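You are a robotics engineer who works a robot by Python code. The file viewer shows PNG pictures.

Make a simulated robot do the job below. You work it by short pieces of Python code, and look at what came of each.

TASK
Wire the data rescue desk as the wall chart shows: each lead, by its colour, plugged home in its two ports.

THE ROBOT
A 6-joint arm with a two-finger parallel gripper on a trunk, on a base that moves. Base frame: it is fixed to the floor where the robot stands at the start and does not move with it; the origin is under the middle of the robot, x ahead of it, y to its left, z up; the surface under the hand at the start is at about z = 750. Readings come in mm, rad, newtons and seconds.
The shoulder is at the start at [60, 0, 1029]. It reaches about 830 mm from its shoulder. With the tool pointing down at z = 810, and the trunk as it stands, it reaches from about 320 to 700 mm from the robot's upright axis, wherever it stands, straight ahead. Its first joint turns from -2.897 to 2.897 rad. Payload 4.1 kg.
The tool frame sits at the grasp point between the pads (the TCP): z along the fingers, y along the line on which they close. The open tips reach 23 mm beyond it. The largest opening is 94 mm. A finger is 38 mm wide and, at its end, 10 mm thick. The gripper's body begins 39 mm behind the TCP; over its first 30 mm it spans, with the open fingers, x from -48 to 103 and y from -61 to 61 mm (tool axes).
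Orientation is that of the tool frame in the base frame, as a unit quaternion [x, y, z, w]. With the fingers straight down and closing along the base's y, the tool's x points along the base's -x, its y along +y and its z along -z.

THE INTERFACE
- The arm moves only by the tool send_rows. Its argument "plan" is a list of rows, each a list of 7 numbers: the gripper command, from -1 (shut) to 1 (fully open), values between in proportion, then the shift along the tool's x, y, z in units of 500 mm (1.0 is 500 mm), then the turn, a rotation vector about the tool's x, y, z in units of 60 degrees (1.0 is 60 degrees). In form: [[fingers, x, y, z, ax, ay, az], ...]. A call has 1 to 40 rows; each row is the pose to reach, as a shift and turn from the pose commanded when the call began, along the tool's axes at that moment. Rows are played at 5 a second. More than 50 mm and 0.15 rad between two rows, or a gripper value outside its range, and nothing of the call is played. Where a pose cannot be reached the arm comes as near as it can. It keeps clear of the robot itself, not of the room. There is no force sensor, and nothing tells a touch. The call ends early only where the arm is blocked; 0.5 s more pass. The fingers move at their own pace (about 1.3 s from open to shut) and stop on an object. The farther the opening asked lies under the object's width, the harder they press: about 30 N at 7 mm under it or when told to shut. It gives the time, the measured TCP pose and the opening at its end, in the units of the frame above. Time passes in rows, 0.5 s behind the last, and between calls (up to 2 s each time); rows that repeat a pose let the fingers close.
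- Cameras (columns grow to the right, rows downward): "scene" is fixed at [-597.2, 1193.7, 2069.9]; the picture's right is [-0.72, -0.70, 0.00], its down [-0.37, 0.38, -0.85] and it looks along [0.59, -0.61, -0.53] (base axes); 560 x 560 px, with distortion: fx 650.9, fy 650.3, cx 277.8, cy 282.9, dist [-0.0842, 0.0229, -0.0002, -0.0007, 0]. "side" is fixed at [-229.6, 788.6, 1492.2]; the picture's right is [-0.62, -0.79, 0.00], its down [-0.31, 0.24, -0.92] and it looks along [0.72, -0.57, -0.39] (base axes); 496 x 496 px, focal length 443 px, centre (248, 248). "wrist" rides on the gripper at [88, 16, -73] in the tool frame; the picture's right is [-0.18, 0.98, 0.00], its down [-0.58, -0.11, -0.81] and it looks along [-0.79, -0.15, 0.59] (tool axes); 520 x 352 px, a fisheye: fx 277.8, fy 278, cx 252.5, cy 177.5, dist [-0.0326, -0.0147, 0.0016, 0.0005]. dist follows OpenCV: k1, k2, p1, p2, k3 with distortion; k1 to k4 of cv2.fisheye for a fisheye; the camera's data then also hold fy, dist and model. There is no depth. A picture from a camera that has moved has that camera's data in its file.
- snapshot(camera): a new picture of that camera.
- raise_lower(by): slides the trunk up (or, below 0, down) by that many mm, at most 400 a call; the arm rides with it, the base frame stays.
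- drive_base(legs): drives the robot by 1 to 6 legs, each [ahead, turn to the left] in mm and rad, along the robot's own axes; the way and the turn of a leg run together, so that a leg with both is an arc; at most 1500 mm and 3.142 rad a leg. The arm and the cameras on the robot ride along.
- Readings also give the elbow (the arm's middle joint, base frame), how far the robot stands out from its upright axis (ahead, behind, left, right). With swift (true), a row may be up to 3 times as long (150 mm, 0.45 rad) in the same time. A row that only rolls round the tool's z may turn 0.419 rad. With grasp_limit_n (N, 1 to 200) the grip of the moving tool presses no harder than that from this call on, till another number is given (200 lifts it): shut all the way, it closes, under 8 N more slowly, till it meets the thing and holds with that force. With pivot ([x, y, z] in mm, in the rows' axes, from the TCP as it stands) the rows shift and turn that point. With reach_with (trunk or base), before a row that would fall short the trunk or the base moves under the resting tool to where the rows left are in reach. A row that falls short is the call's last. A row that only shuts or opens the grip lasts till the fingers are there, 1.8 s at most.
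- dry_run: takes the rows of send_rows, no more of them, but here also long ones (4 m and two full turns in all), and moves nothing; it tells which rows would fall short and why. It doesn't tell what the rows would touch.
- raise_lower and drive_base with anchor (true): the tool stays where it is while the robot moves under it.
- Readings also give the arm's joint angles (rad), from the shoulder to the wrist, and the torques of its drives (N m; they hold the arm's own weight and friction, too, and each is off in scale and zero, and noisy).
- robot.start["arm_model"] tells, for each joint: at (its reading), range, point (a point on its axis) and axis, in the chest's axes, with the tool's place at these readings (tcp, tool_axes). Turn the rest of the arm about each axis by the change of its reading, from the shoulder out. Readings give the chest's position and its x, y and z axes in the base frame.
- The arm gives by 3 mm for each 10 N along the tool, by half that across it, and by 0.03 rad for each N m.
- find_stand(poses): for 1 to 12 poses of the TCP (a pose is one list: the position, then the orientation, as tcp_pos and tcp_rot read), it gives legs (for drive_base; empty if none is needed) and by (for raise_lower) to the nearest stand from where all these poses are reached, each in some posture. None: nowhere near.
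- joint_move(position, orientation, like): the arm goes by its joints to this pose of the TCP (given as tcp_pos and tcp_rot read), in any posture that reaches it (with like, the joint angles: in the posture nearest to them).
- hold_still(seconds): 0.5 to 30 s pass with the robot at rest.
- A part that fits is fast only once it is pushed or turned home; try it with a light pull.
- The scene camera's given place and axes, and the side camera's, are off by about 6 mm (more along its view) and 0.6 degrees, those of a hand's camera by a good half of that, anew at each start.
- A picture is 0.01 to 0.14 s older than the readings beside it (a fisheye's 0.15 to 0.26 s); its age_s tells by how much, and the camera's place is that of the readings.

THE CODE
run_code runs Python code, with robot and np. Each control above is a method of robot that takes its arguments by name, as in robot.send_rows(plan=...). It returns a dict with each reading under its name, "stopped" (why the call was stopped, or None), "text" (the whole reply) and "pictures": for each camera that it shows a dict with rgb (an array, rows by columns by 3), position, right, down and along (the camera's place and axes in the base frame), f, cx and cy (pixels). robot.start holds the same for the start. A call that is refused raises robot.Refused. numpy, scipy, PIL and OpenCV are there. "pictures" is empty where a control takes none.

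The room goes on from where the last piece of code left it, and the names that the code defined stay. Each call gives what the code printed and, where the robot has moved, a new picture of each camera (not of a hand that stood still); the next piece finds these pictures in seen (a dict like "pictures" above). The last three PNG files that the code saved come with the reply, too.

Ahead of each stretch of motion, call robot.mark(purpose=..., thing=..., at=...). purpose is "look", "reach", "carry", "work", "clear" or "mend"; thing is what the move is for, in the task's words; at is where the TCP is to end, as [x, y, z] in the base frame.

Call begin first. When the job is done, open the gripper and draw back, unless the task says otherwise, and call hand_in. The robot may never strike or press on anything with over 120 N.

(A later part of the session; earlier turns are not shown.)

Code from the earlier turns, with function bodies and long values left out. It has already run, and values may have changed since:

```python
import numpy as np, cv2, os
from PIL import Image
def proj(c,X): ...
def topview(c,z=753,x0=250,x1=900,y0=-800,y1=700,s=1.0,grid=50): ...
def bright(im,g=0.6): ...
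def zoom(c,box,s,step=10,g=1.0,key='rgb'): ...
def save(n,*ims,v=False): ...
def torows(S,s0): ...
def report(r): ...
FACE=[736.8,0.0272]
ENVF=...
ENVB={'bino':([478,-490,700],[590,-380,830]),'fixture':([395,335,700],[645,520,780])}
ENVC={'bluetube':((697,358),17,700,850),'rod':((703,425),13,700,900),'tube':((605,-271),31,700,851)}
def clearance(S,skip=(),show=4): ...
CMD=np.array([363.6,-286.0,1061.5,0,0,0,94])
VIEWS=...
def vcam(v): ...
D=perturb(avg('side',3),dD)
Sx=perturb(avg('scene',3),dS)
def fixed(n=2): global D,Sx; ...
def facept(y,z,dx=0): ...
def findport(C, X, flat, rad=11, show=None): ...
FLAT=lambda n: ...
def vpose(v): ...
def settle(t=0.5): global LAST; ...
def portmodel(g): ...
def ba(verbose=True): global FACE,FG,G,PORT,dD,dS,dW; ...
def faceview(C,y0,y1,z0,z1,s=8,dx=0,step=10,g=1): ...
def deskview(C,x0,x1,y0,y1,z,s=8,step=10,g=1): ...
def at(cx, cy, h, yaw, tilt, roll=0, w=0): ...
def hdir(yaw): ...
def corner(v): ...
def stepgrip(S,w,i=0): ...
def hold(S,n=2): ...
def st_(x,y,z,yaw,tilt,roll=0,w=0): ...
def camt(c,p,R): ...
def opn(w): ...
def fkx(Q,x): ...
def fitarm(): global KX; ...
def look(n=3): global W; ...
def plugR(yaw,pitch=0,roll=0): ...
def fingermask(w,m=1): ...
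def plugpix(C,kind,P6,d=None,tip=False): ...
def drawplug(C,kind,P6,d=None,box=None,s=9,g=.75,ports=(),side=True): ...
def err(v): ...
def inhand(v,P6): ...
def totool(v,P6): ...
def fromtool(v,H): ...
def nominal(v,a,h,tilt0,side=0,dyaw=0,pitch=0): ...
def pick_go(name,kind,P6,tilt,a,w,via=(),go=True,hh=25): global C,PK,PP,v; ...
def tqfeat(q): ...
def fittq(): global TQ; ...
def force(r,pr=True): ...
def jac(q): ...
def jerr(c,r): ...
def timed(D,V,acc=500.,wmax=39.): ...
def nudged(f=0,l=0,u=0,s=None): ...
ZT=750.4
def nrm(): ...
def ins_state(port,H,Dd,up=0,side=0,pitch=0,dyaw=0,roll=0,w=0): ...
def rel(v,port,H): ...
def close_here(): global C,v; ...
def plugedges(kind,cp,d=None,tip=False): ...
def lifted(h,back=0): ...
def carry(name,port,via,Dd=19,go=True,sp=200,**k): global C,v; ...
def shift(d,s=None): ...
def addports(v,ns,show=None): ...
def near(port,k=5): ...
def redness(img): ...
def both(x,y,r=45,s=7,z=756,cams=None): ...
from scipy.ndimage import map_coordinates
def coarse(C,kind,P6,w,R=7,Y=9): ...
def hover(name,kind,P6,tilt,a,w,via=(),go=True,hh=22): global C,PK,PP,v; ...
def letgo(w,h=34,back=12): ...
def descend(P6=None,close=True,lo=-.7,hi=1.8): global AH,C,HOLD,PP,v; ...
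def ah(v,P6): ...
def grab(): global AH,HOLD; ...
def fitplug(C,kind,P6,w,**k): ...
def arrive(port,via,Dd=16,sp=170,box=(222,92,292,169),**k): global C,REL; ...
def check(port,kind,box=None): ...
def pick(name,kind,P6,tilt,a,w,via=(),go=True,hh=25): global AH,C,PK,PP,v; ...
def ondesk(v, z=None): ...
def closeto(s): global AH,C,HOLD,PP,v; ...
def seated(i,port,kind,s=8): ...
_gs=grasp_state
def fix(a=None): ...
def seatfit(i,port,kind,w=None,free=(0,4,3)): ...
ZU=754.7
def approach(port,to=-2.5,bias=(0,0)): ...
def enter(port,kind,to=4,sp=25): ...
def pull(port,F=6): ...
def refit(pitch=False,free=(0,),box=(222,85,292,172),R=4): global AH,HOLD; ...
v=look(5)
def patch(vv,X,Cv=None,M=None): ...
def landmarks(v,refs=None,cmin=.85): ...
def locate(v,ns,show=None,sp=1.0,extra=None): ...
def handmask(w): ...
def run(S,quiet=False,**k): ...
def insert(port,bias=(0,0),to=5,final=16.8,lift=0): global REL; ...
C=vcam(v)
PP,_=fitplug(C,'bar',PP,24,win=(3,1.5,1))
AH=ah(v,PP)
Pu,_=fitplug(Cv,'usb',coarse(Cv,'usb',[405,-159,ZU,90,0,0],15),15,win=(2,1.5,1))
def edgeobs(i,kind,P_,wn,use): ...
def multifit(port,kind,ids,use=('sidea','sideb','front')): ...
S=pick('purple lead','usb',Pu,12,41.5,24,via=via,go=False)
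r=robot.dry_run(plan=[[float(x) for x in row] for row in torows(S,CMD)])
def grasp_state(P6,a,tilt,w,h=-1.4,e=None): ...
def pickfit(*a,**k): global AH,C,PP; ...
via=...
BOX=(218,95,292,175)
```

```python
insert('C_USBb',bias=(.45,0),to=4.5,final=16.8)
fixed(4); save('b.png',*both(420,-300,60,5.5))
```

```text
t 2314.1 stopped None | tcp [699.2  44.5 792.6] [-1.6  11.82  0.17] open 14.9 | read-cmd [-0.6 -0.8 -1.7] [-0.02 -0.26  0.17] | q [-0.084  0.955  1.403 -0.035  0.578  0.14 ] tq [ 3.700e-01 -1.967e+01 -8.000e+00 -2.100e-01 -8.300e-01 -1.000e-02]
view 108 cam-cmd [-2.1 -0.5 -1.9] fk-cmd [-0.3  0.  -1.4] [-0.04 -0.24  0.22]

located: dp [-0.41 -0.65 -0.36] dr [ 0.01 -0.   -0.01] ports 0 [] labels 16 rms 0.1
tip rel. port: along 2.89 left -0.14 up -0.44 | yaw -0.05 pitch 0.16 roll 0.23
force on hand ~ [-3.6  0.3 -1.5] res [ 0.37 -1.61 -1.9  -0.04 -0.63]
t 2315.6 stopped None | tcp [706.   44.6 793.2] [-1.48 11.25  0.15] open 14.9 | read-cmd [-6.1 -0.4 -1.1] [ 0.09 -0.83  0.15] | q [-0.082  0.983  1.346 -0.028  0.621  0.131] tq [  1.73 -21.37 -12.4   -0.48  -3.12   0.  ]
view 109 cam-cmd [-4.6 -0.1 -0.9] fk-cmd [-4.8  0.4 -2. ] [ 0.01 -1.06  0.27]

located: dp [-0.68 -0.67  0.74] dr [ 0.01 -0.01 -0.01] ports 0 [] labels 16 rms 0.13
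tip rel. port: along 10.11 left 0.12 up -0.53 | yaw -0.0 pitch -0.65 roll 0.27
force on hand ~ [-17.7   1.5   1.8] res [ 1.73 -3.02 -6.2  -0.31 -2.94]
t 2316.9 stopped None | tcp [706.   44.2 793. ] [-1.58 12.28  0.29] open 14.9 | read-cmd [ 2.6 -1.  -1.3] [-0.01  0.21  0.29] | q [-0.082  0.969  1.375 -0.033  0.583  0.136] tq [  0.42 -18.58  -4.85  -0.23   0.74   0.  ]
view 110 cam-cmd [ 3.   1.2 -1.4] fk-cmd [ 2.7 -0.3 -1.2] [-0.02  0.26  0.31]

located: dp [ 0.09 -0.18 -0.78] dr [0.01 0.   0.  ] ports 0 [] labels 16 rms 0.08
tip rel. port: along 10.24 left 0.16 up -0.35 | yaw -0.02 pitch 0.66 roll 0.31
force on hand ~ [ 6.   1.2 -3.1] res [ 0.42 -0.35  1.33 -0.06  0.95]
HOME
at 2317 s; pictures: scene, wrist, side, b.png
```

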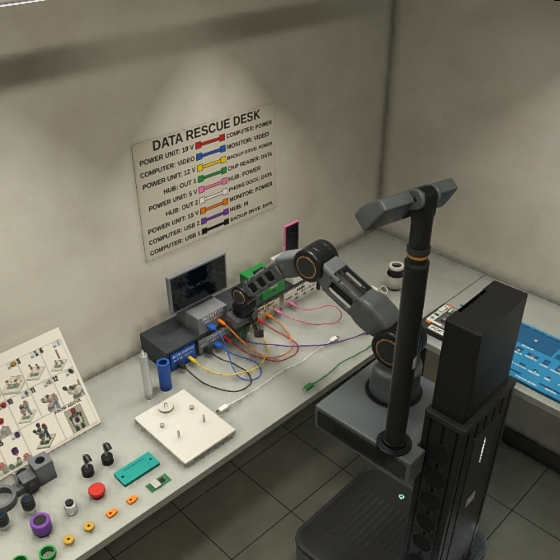

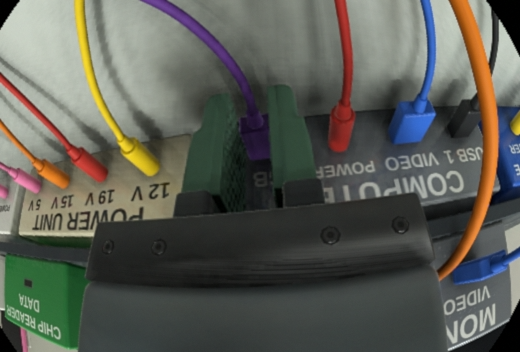

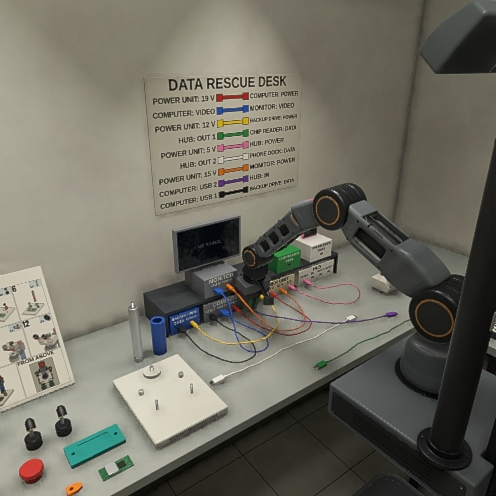

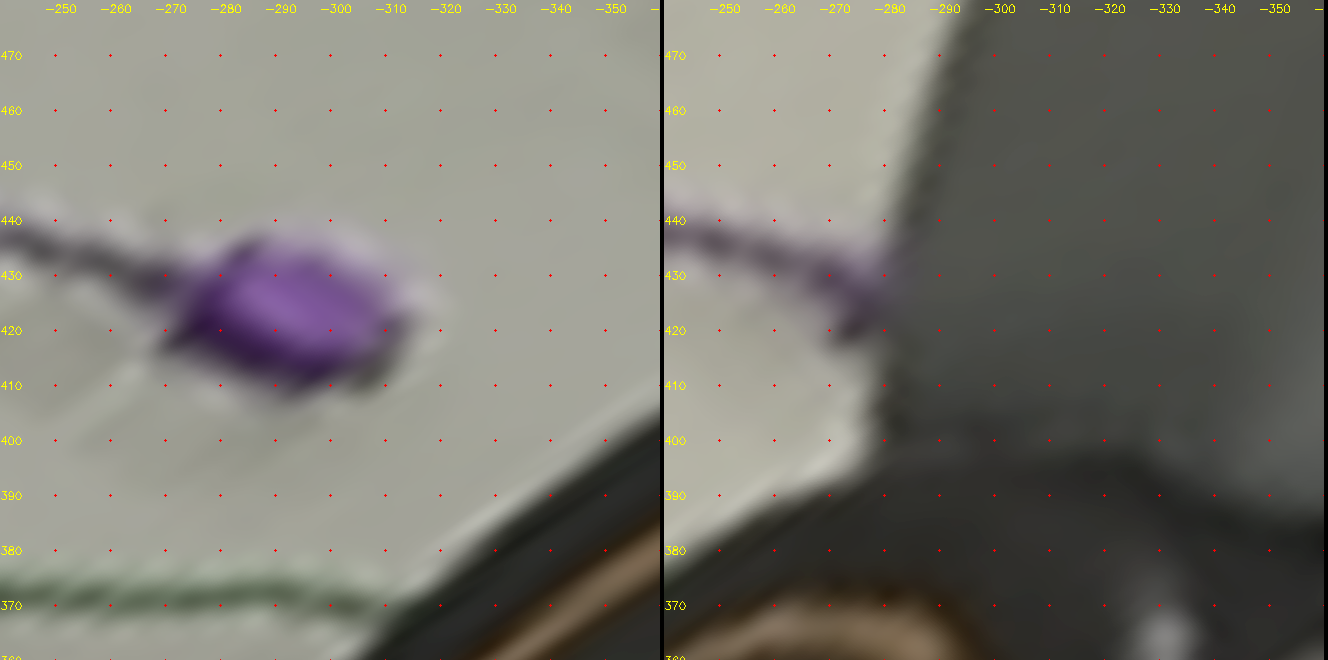

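```python
def colmask(c,col,tol=.085):
    im=c['rgbf'].astype(np.float32); ch=im/(im.sum(2,keepdims=True)+1e-3); g=np.array([1/3,1/3,1/3]); d=np.array(col,float); d=d/d.sum()-g; d/=np.linalg.norm(d)
    bg=np.median(ch.reshape(-1,3),0); e=ch-bg; a=e@d; return np.clip(a-.8*np.linalg.norm(e-a[...,None]*d,axis=2),0,None)
def trace(col,ctrl,cams,sm=2.0):
    from scipy.interpolate import splprep,splev
    from scipy.optimize import minimize
    Ms=[cv2.GaussianBlur(colmask(c,col),(0,0),1.0) for c in cams]; Ms=[m/np.percentile(m[m>0],99.5) for m in Ms]; ctrl=np.array(ctrl,float); u0=np.r_[0,np.cumsum(np.linalg.norm(np.diff(ctrl,axis=0),axis=1))]; u0/=u0[-1]
    def curve(x):
        P_=ctrl.copy(); P_[1:-1]+=x.reshape(-1,3); return np.array(splev(np.linspace(0,1,90),splprep(P_.T,u=u0,s=0)[0])).T
    def f(x,MM):
        P_=curve(x); s=0
        for c,m in zip(cams,MM): u=proj(c,P_); s-=np.minimum(map_coordinates(m,[u[:,1],u[:,0]],order=1),1).mean()
        return s+sm*.02*(np.diff(P_,2,axis=0)**2).mean()+.02*(np.clip(752-P_[:,2],0,None)**2).mean()+.002*np.var(np.linalg.norm(np.diff(P_,axis=0),axis=1))
    x=np.zeros(3*(len(ctrl)-2))
    for sg in (4,2,.5):
        MM=[cv2.GaussianBlur(m,(0,0),sg)*max(1,sg*.7) for m in Ms]; x=minimize(f,x,args=(MM,),method='L-BFGS-B',options=dict(eps=.2,maxiter=120)).x
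    return curve(x)
def showtr(Ps,cams,boxes,s=5):
    ims=[]
    for c,b in zip(cams,boxes):
        im=zoom(c,b,s,0,.85)
        for P_ in Ps:
            for u in proj(c,P_[::2]): cv2.circle(im,tuple(np.round((u-b[:2])*s).astype(int).tolist()),1,(0,255,255),-1)
        ims.append(im)
    return ims
cams=[D,Sx,vcam(VIEWS[61]),vcam(VIEWS[59])]
PK_=trace((230,110,160),[(702,-216,771),(668,-222,770),(635,-255,778),(605,-305,785),(560,-300,768),(543,-250,753),(580,-195,753),(640,-162,760),(704,-147,771)],cams)
print(np.round(PK_[::5]).tolist(),np.linalg.norm(np.diff(PK_,axis=0),axis=1).sum())
save('a.png',*showtr([PK_],cams[:2],[(280,270,375,315),(275,290,355,335)],8)); save('b.png',*showtr([PK_],cams[2:],[(370,50,520,250),(370,0,520,200)],4))
```

```text
[[702.0, -216.0, 771.0], [708.0, -204.0, 777.0], [675.0, -216.0, 781.0], [632.0, -237.0, 788.0], [607.0, -258.0, 800.0], [596.0, -275.0, 810.0], [580.0, -287.0, 804.0], [555.0, -294.0, 782.0], [540.0, -288.0, 764.0], [542.0, -270.0, 757.0], [549.0, -253.0, 754.0], [555.0, -239.0, 752.0], [568.0, -226.0, 752.0], [594.0, -205.0, 756.0], [633.0, -179.0, 764.0], [672.0, -154.0, 772.0], [703.0, -137.0, 778.0], [715.0, -134.0, 778.0]] 510.98103967040896
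at 2317 s; pictures: a.png, b.png
```

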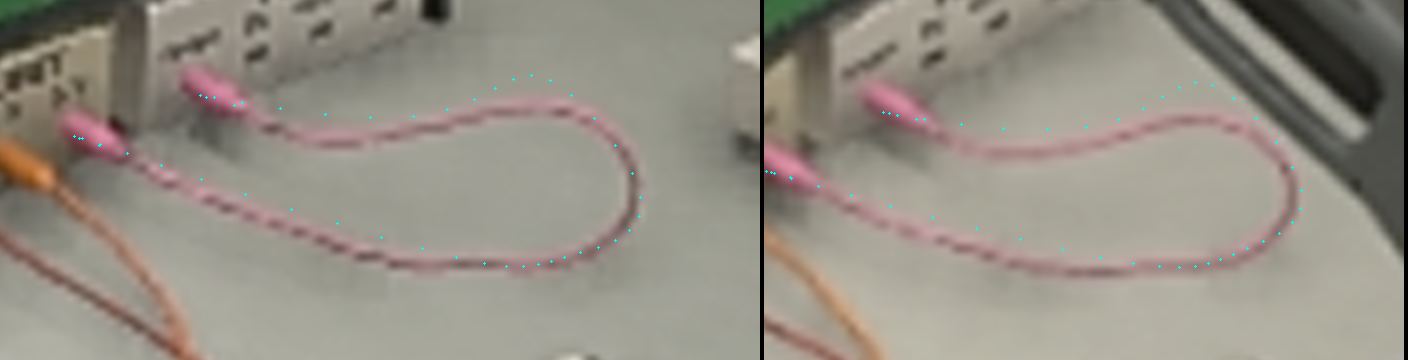

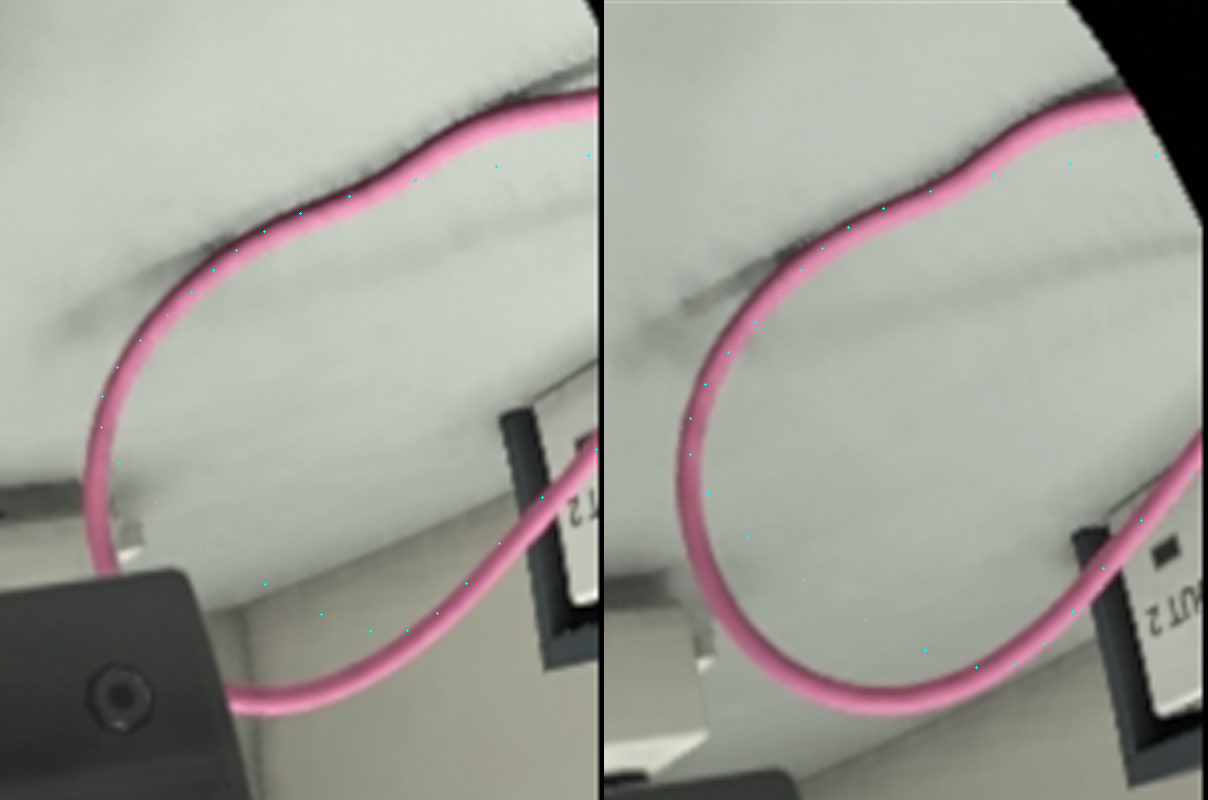

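```python
via=[letgo(25,50,10),(st_(590,-70,895,-35,16,0,25),220,60),(st_(450,-245,860,-100,22.5,0,25),220,30)]
S=pick('purple lead','usb',[416.5,-303,ZU,-111,0,0],22.5,38,25,via=via,go=False)
r=robot.dry_run(plan=[[float(x) for x in row] for row in torows(S,CMD)]); print(r['text'][:600]); assert 'every row' in r['text']
pickfit('purple lead','usb',[416.5,-303,ZU,-111,0,0],22.5,38,25,via=via)
```

```text
clear: [(('bulge', 'monbase'), 3.0, 0), (('finger', 'lower'), 12.9, 0), (('finger', 'shelf'), 15.9, 1), (('rail', 'monbase'), 20.0, 0)] rows 20
ik err 0.0 qmin [-0.09  0.43  1.39 -0.95  0.47  0.14] qmax [ 0.58  0.94  2.13 -0.04  0.63  2.24] maxstep [0.05 0.09 0.12 0.07 0.05 0.16]
every row is in reach
clear: [(('bulge', 'monbase'), 3.0, 0), (('finger', 'lower'), 12.9, 0), (('finger', 'shelf'), 15.9, 1), (('rail', 'monbase'), 20.0, 0)] rows 20
ik err 0.0 qmin [-0.09  0.43  1.39 -0.95  0.47  0.14] qmax [ 0.58  0.94  2.13 -0.04  0.63  2.24] maxstep [0.05 0.09 0.12 0.07 0.05 0.16]
t 2322.6 stopped None | tcp [ 430.3 -276.8  778.5] [-1.1083e+02  2.2290e+01  4.0000e-02] open 24.9 | read-cmd [ 3.3 -1.1  1.1] [ 0.17 -0.21  0.04] | q [ 0.579  0.714  2.046 -0.942  0.476  2.222] tq [  0.19 -11.75  -2.82  -0.21   0.05  -0.02]
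view 111 cam-cmd [ 1.5 -0.7  1.2] fk-cmd [ 0.9 -1.4  1.5] [ 0.3  -0.21 -0.02]
force on hand ~ [-0.   0.4  5.5] res [ 0.19  2.03  0.95  0.07 -0.27]
plug [ 417.74 -305.82  754.7  -108.96    0.      0.  ] {} {'rear': (12, 0.07), 'front': (12, -0.46), 'sidea': (12, -0.3), 'posta': (4, -0.01), 'bottoma': (3, 0.27), 'sideb': (12, 0.21), 'postb': (4, 0.07), 'lowb': (11, 0.04), 'fpostb': (2, -0.43), 'bottomb': (3, -0.45)}
a,side,h,tilt,dyaw [39.35  0.66  4.25 22.29  1.74] corner z 750.45
dz -0.3
plug [ 417.99 -305.28  754.7  -109.05    0.      0.  ] {} {'rear': (12, 0.08), 'front': (12, -0.39), 'sidea': (12, -0.23), 'posta': (4, 0.08), 'bottoma': (3, 0.2), 'sideb': (12, 0.17), 'postb': (4, 0.0), 'lowb': (11, 0.01), 'fpostb': (2, -0.41), 'bottomb': (3, -0.42)}
a,side,h,tilt,dyaw [38.76  0.7   4.55 22.29  1.65] corner z 750.15
at 2323 s; pictures: scene, wrist, side, a.png
```

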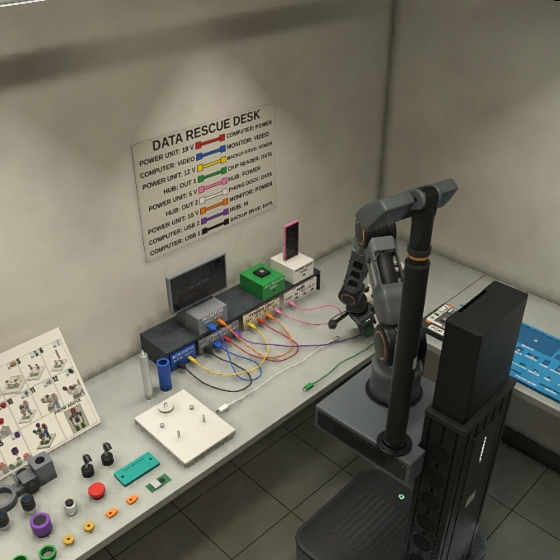

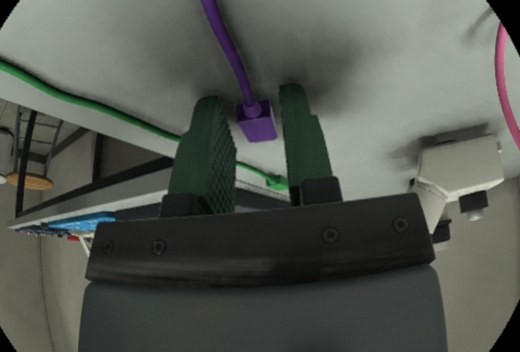

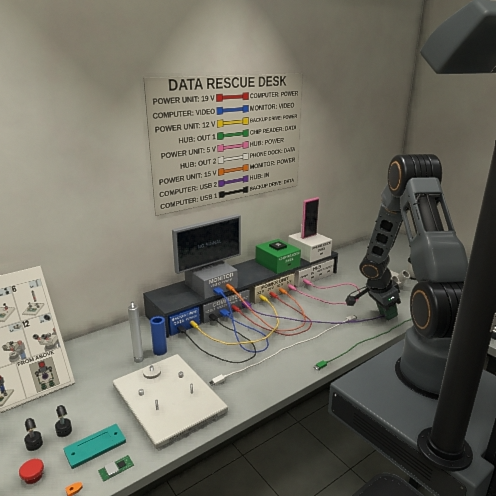

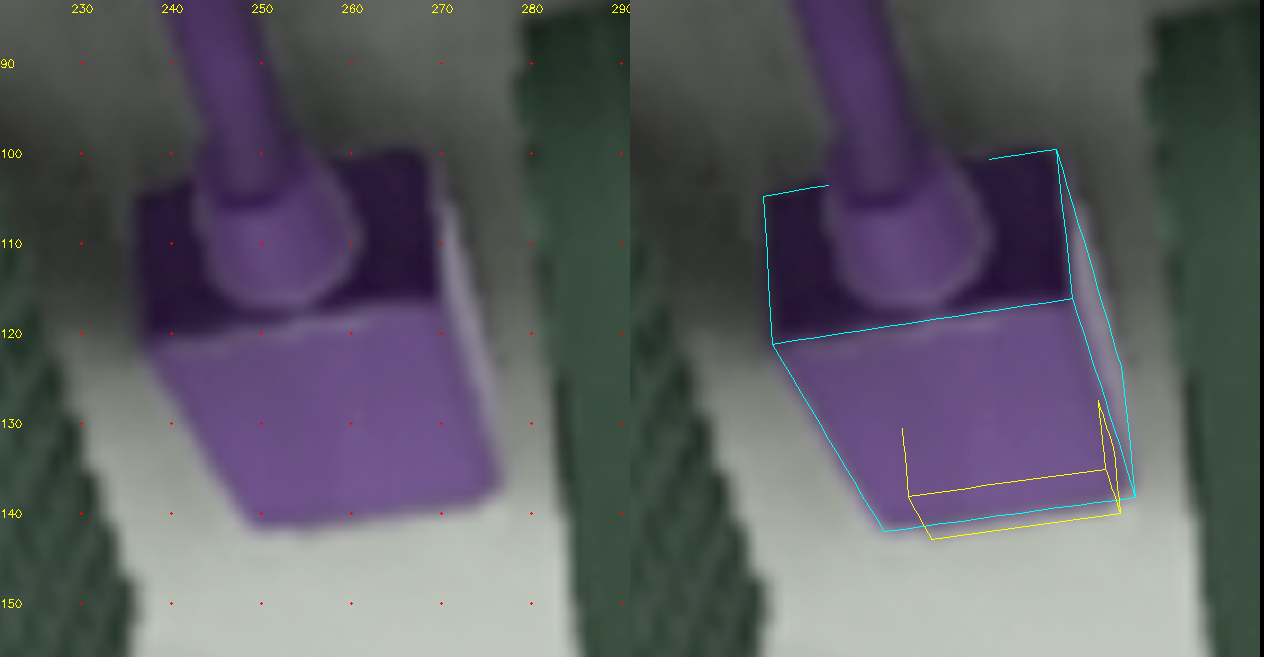

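```python
closeto(CMD.copy()); Image.open('a.png').save('c.png'); assert 37<AH[0]<41
HOLD=nominal(v,AH[0]-.5,4.65,AH[3])
via=[(st_(440,-265,825,-103,22.4),110,20),(st_(535,-240,885,-55,22.4),180,45),(st_(650,-254,868,-6,22.6),150,28)]
BOX=(218,85,292,162); arrive('H_IN',via,sp=100,box=BOX,pitch=.4); clearance([ins_state('H_IN',HOLD,0,pitch=.4)])
```

```text
t 2324.1 stopped None | tcp [ 430.2 -276.4  778.5] [-1.1083e+02  2.2290e+01  4.0000e-02] open 14.8 | read-cmd [ 3.2 -0.7  1.1] [ 0.17 -0.21  0.04] | q [ 0.579  0.714  2.046 -0.941  0.476  2.22 ] tq [  0.34 -11.93  -3.55  -0.29  -0.13   0.07]
view 112 cam-cmd [ 1.3 -0.2  1.2] fk-cmd [ 0.9 -1.3  1.5] [ 0.35 -0.23 -0.06]
force on hand ~ [-1.2  1.9  6.2] res [ 0.34  1.85  0.21 -0.01 -0.45]
dz -0.28
a,side,h,tilt,dyaw [38.83  0.74  4.55 22.27  1.6 ] corner z 750.15
refit da 1.4 g 2.93 -> a 40.23 h 4.55 tilt 22.27
clear: [(('finger', 'table'), 5.8, 0), (('finger', 'lower'), 20.6, 20), (('bulge', 'dock'), 22.8, 20), (('finger', 'shelf'), 30.4, 20)] rows 21
ik err 0.0 qmin [ 0.47  0.5   1.32 -0.94  0.34 -0.8 ] qmax [0.57 1.01 2.09 0.41 0.49 2.21] maxstep [0.02 0.06 0.09 0.16 0.05 0.28]
t 2329.5 stopped None | tcp [ 683.2 -257.8  795.3] [-1.39 22.48  0.04] open 14.8 | read-cmd [ 0.6 -1.4  0.4] [ 0.18 -0.19  0.04] | q [ 0.482  1.009  1.323  0.375  0.482 -0.764] tq [ 1.300e-01 -1.862e+01 -6.570e+00 -1.000e-02 -3.000e-01 -1.000e-02]
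view 113 cam-cmd [ 0.8 -0.7 -0.4] fk-cmd [ 0.4 -0.7 -0.2] [ 0.25 -0.1  -0.01]
H_O1 x | H_O2 [0.03 0.64] | DOCK x | CHIP [0.74 0.47] | 
located: dp [ 0.21 -0.18 -0.54] dr [ 0.04  0.01 -0.  ] ports 2 [[0.0, -0.2], [-0.4, 0.2]] labels 10 rms 0.23
tip rel. port: along -6.45 left -0.69 up -0.71 | yaw 0.25 pitch 0.29 roll 0.03
force on hand ~ [0.2 0.1 0.1] res [ 0.13  0.1   0.01 -0.01  0.03]
clear: [(('finger', 'lower'), 4.6, 0), (('bulge', 'dock'), 6.8, 0), (('finger', 'shelf'), 15.6, 0), (('finger', 'table'), 16.0, 0)] rows 1
at 2329 s; pictures: scene, wrist, side, c.png, a.png, b.png
```

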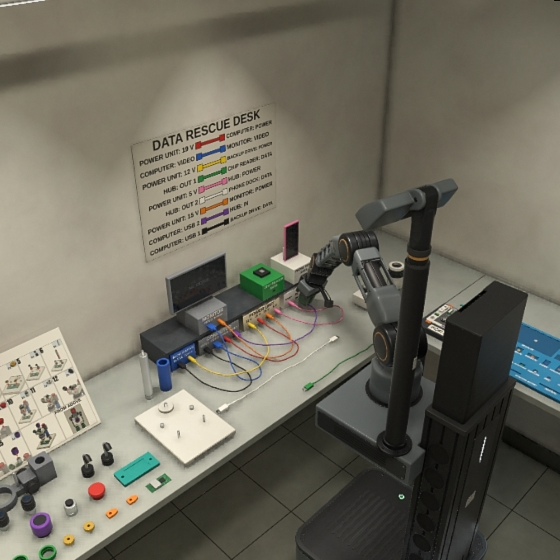

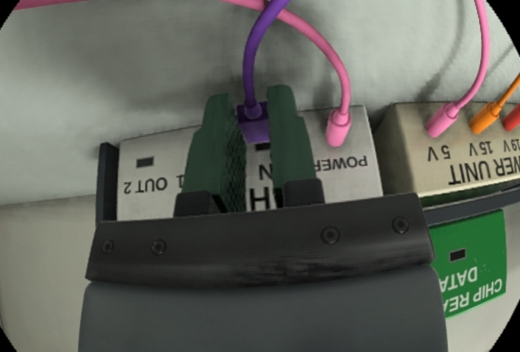

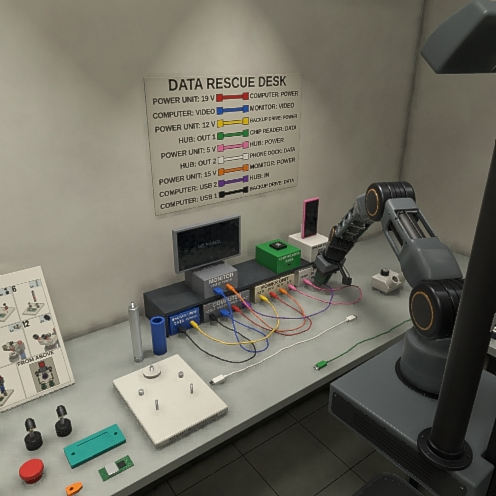

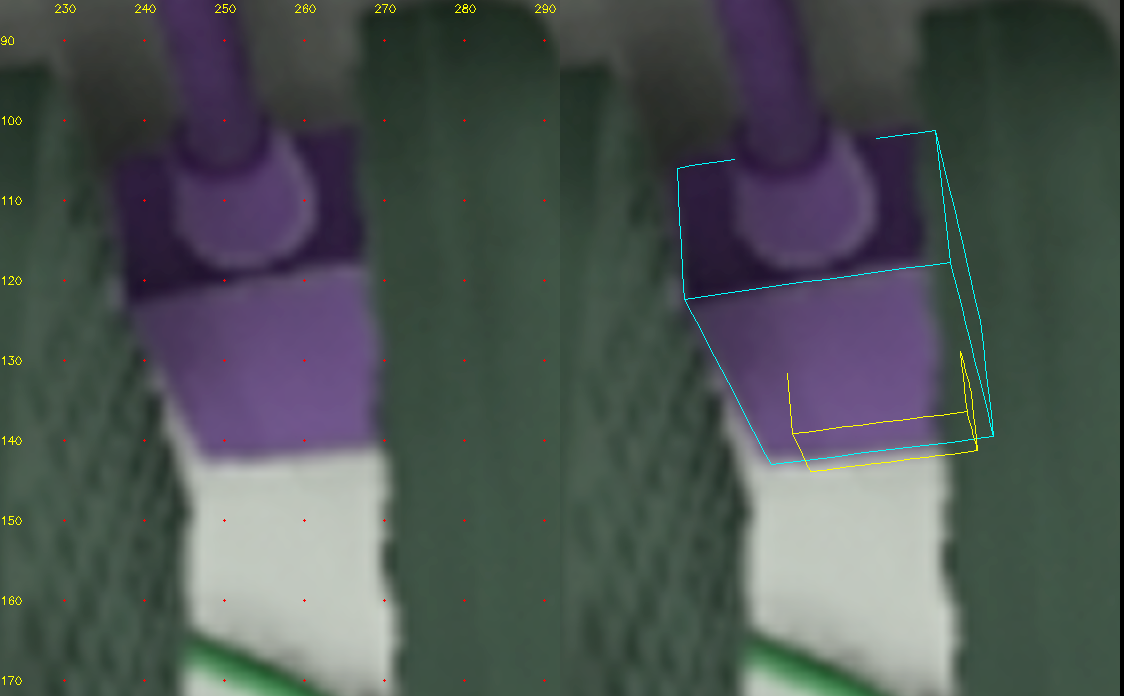

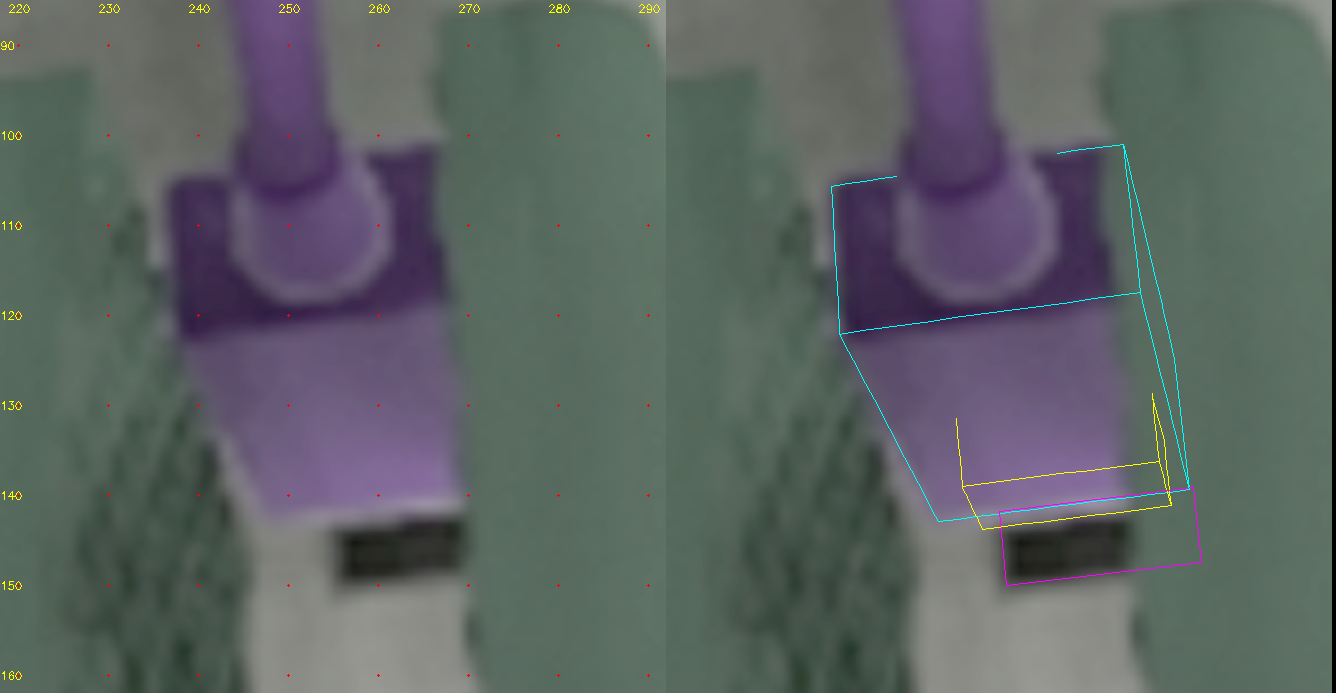

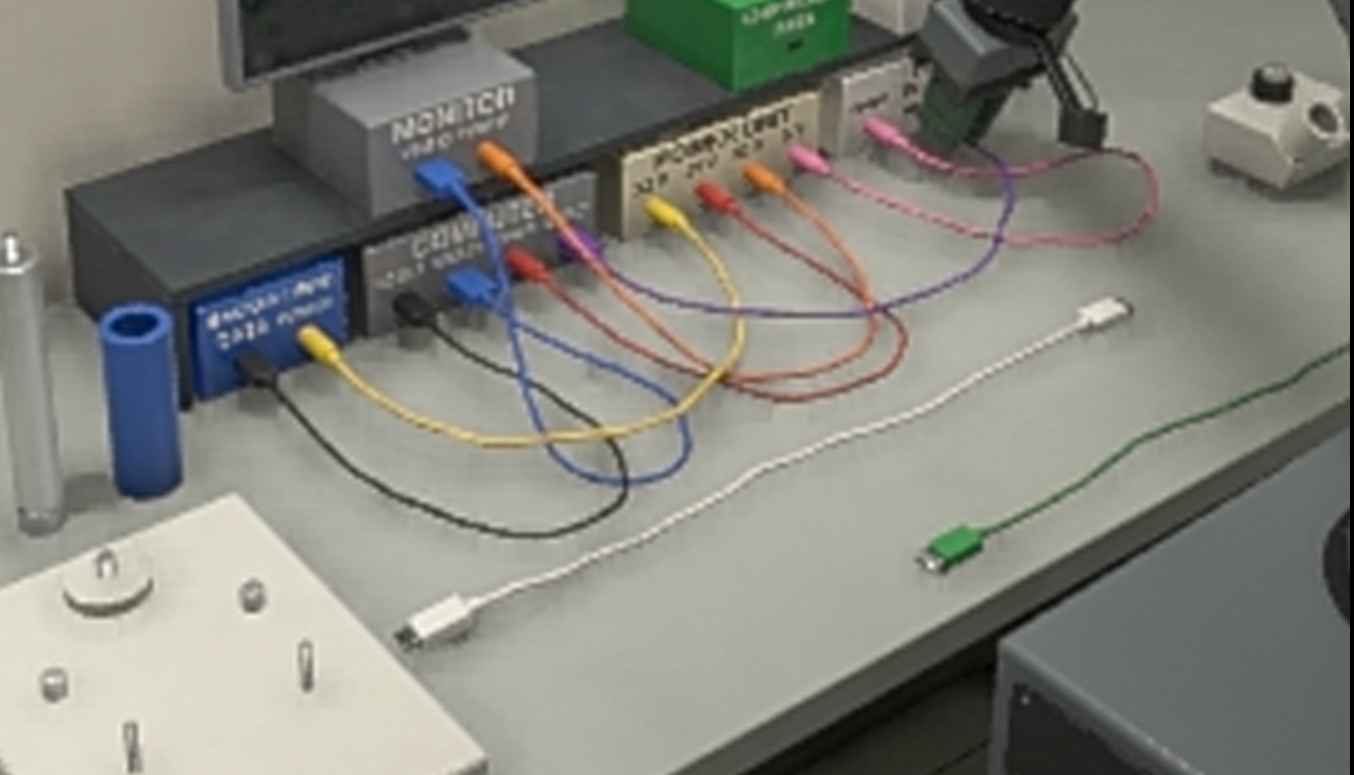

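```python
insert('H_IN',bias=(.25,.1),to=4.5,final=17.2)
i=len(VIEWS)-1; save('c.png',seated(i,'PU4','bar',6),seated(i,'H_PWR','bar',6))
fixed(4); save('b.png',bright(topview(Sx,754,330,800,-720,420,1.3),.85),bright(topview(D,754,330,800,-720,420,1.3),.85),v=True)
```

```text
t 2331.0 stopped None | tcp [ 693.1 -256.   795. ] [-1.37 22.37  0.15] open 14.8 | read-cmd [-0.5 -0.2 -0.7] [ 0.2  -0.3   0.15] | q [ 0.471  1.035  1.269  0.347  0.51  -0.724] tq [-9.000e-01 -1.917e+01 -7.540e+00  1.900e-01 -8.300e-01 -1.000e-02]
view 114 cam-cmd [-0.5 -0.2 -0.4] fk-cmd [-0.4  0.3 -1.1] [ 0.27 -0.36  0.11]
H_O1 x | H_O2 [ 1.49 -0.31] | DOCK x | CHIP [ 1.36 -0.5 ] | 
located: dp [-0.37 -1.19  0.46] dr [-0.  0. -0.] ports 2 [[-0.1, -0.0], [-0.5, 0.1]] labels 10 rms 0.26
tip rel. port: along 3.07 left 0.26 up -0.02 | yaw 0.27 pitch 0.04 roll 0.11
force on hand ~ [-4.1  0.3  1.2] res [-0.9  -0.18 -0.84  0.19 -0.5 ]
t 2332.5 stopped None | tcp [ 700.2 -256.7  795.9] [-1.37 21.9   0.15] open 14.4 | read-cmd [-6.1 -0.5  0.2] [ 0.2  -0.77  0.15] | q [ 0.464  1.063  1.211  0.314  0.546 -0.684] tq [ -4.28 -20.42 -11.41   0.92  -2.64   0.05]
view 115 cam-cmd [-6.6  0.2 -1.3] fk-cmd [-4.7  0.3 -1.6] [ 0.29 -0.99  0.19]
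H_O1 x | H_O2 [ 2.37 -0.41] | DOCK x | CHIP [ 0.48 -1.56] | 
located: dp [-1.63 -1.1   1.24] dr [ 0.03  0.   -0.01] ports 2 [[-0.1, -0.1], [-0.5, 0.2]] labels 11 rms 0.24
tip rel. port: along 9.9 left 0.21 up -0.2 | yaw 0.28 pitch -0.6 roll 0.22
force on hand ~ [-19.3   1.1   4.8] res [-4.28 -1.17 -4.6   0.92 -2.31]
t 2333.7 stopped None | tcp [ 699.7 -256.6  795.3] [-1.42 22.73 -0.07] open 14.4 | read-cmd [ 2.6 -0.7 -0.4] [ 0.16  0.06 -0.07] | q [ 0.468  1.049  1.243  0.342  0.513 -0.714] tq [ -0.32 -17.22  -5.18  -0.02   0.4   -0.09]
view 116 cam-cmd [ 1.7 -0.5 -1.4] fk-cmd [ 1.7 -0.6 -1.4] [ 0.15  0.04 -0.05]
H_O1 x | H_O2 [-0.15 -0.65] | DOCK x | CHIP [ 1.19 -0.26] | 
located: dp [ 0.6  -0.24  0.41] dr [-0.    0.01 -0.  ] ports 2 [[-0.1, -0.0], [-0.6, 0.2]] labels 10 rms 0.26
tip rel. port: along 9.8 left 0.23 up -0.05 | yaw 0.15 pitch 0.44 roll -0.05
force on hand ~ [ 3.  -2.   1.5] res [-0.32  1.91  1.59 -0.02  0.75]
HOME
at 2334 s; pictures: scene, wrist, side, c.png, b.png
```

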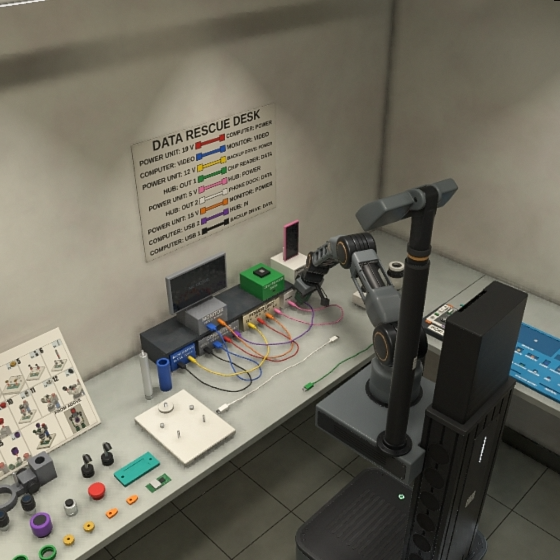

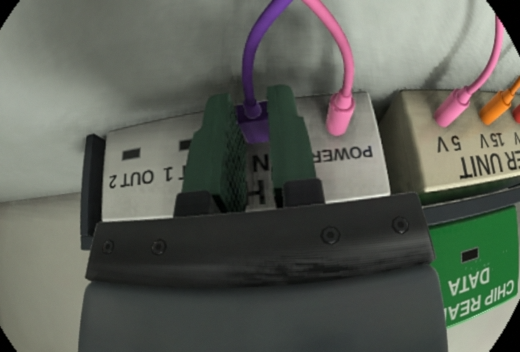

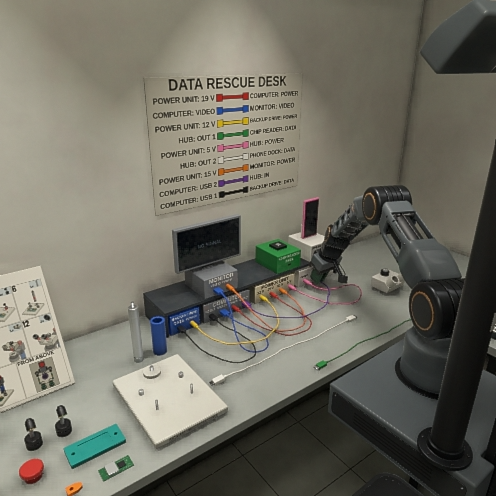

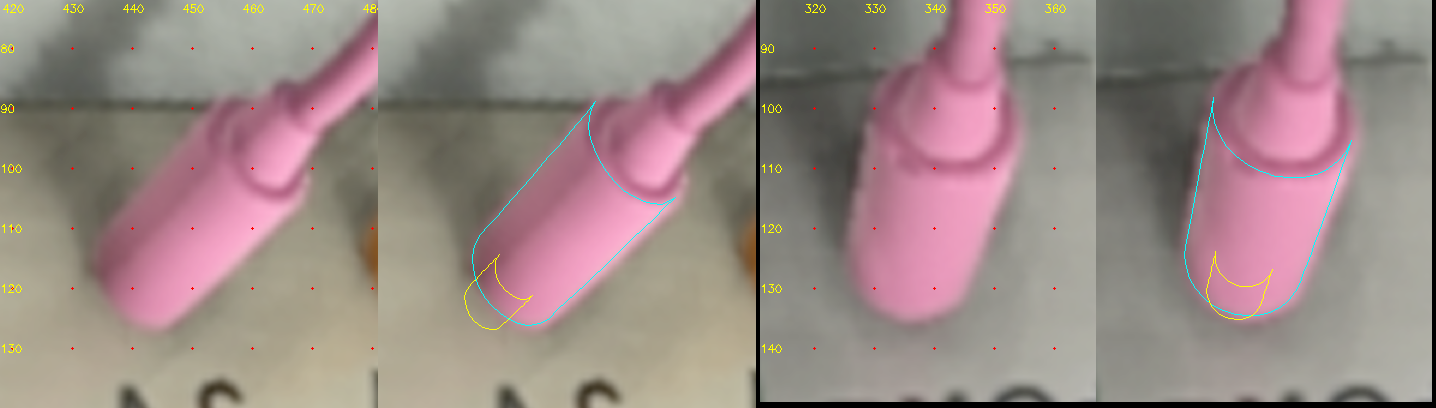

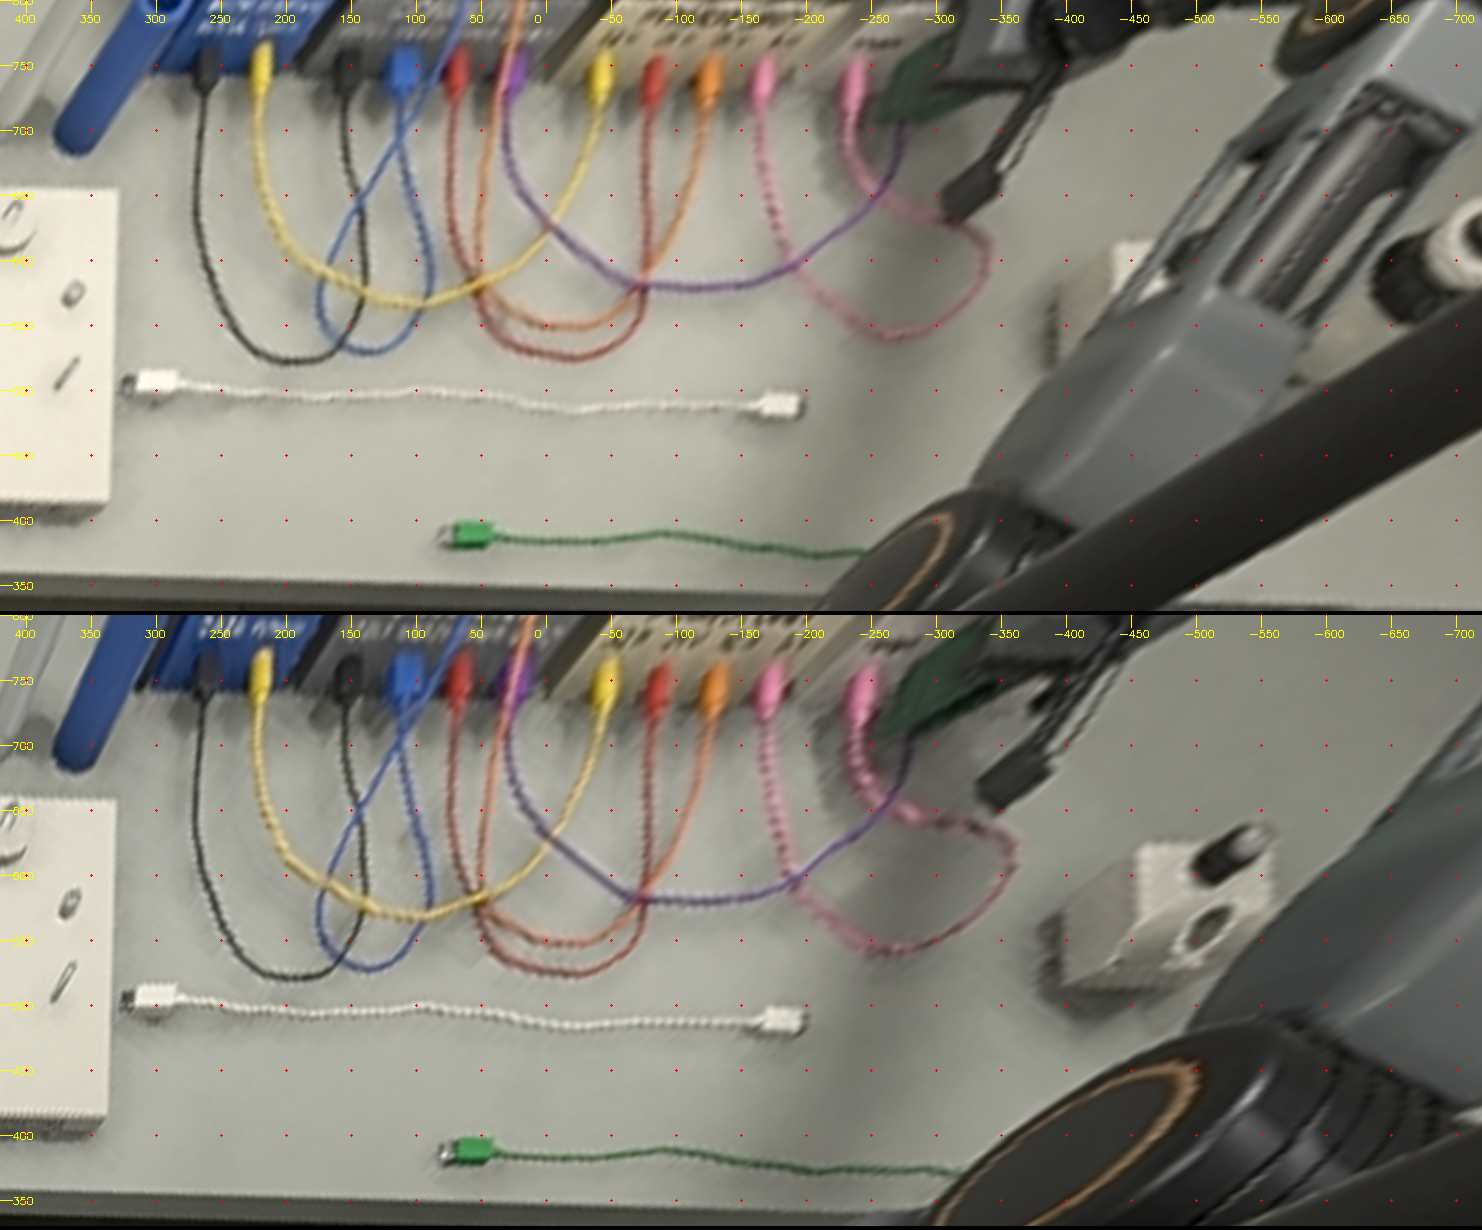

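```python
fixed(3)
print(D.keys() if isinstance(D,dict) else type(D))
save('a.png',zoom(D,(130,230,430,440),4,0,.85))
save('b.png',zoom(Sx,(100,170,400,400),4,0,.85))
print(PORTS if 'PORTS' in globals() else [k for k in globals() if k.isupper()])
print(ENVF,ENVB,ENVC,FACE,ZT)
```

```text
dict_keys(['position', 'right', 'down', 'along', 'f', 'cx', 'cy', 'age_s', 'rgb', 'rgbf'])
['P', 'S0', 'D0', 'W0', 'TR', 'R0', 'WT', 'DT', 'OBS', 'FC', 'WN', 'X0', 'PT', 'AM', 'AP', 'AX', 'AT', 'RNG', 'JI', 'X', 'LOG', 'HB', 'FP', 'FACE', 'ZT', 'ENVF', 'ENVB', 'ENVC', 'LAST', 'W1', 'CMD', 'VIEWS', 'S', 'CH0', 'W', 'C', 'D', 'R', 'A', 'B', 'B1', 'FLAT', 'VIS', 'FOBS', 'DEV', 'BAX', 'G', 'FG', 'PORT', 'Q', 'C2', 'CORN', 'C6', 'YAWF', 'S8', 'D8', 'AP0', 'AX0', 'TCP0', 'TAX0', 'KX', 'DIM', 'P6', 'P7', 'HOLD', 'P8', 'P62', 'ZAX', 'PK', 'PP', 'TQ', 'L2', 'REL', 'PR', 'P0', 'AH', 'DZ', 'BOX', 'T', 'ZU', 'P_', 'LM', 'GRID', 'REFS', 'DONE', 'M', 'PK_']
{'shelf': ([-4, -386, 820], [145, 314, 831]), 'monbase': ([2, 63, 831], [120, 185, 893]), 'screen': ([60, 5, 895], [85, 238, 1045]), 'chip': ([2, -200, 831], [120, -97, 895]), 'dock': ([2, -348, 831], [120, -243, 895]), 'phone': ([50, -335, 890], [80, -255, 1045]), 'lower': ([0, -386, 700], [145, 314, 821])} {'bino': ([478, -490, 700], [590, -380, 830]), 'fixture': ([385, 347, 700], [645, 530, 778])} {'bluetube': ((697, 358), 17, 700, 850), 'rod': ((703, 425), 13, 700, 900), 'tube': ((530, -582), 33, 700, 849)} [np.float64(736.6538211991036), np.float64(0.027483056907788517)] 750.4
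at 2334 s; pictures: a.png, b.png
```

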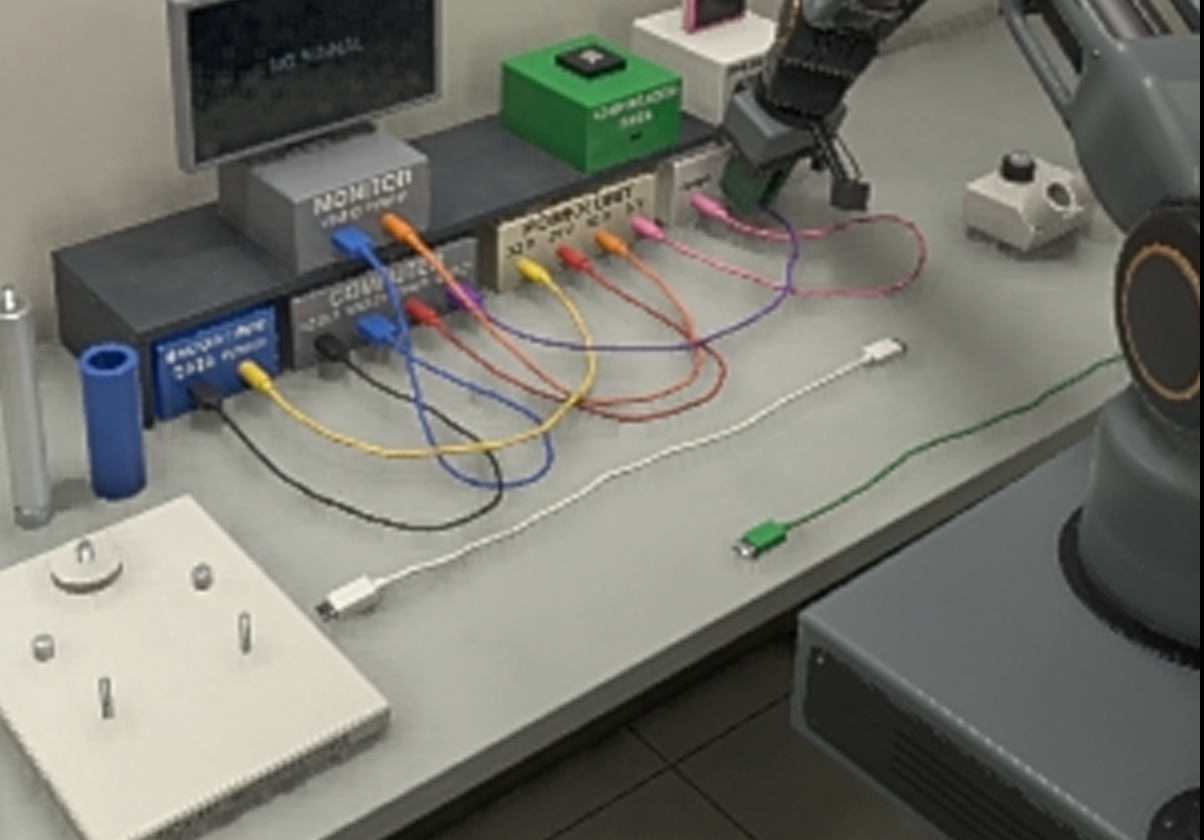

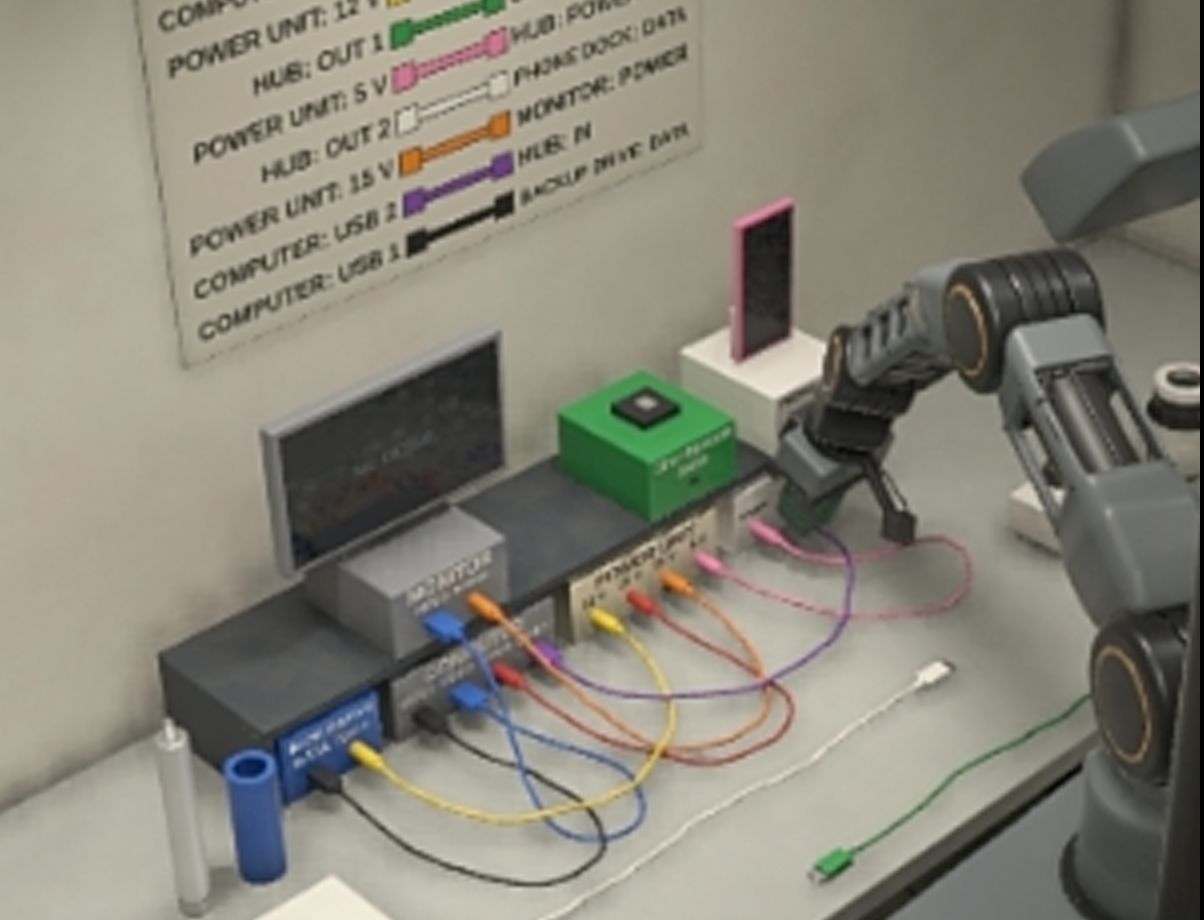

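```python
for i in (46,61,105,111,112,116):
    print(i,np.round(VIEWS[i]['cmd'],1))
save('a.png',*[zoom(VIEWS[i]['c'],(0,0,520,352),1.5,0,.8) for i in (46,61)])
save('b.png',*[zoom(VIEWS[i]['c'],(0,0,520,352),1.5,0,.8) for i in (111,112)])
save('c.png',*[zoom(VIEWS[i]['c'],(0,0,520,352),1.5,0,.8) for i in (105,116)])
```

```text
46 [ 535.7 -288.8  777.4  -76.3   22.5    0.    24. ]
61 [ 454.7 -206.2  776.2  -92.4   22.5    0.     0. ]
105 [ 406.8 -187.9  775.3   85.7   12.     0.    24. ]
111 [ 427.  -275.7  777.4 -111.    22.5    0.    25. ]
112 [ 427.  -275.7  777.4 -111.    22.5    0.     0. ]
116 [ 697.1 -255.9  795.7   -1.6   22.7    0.     0. ]
at 2334 s; pictures: a.png, b.png, c.png
```

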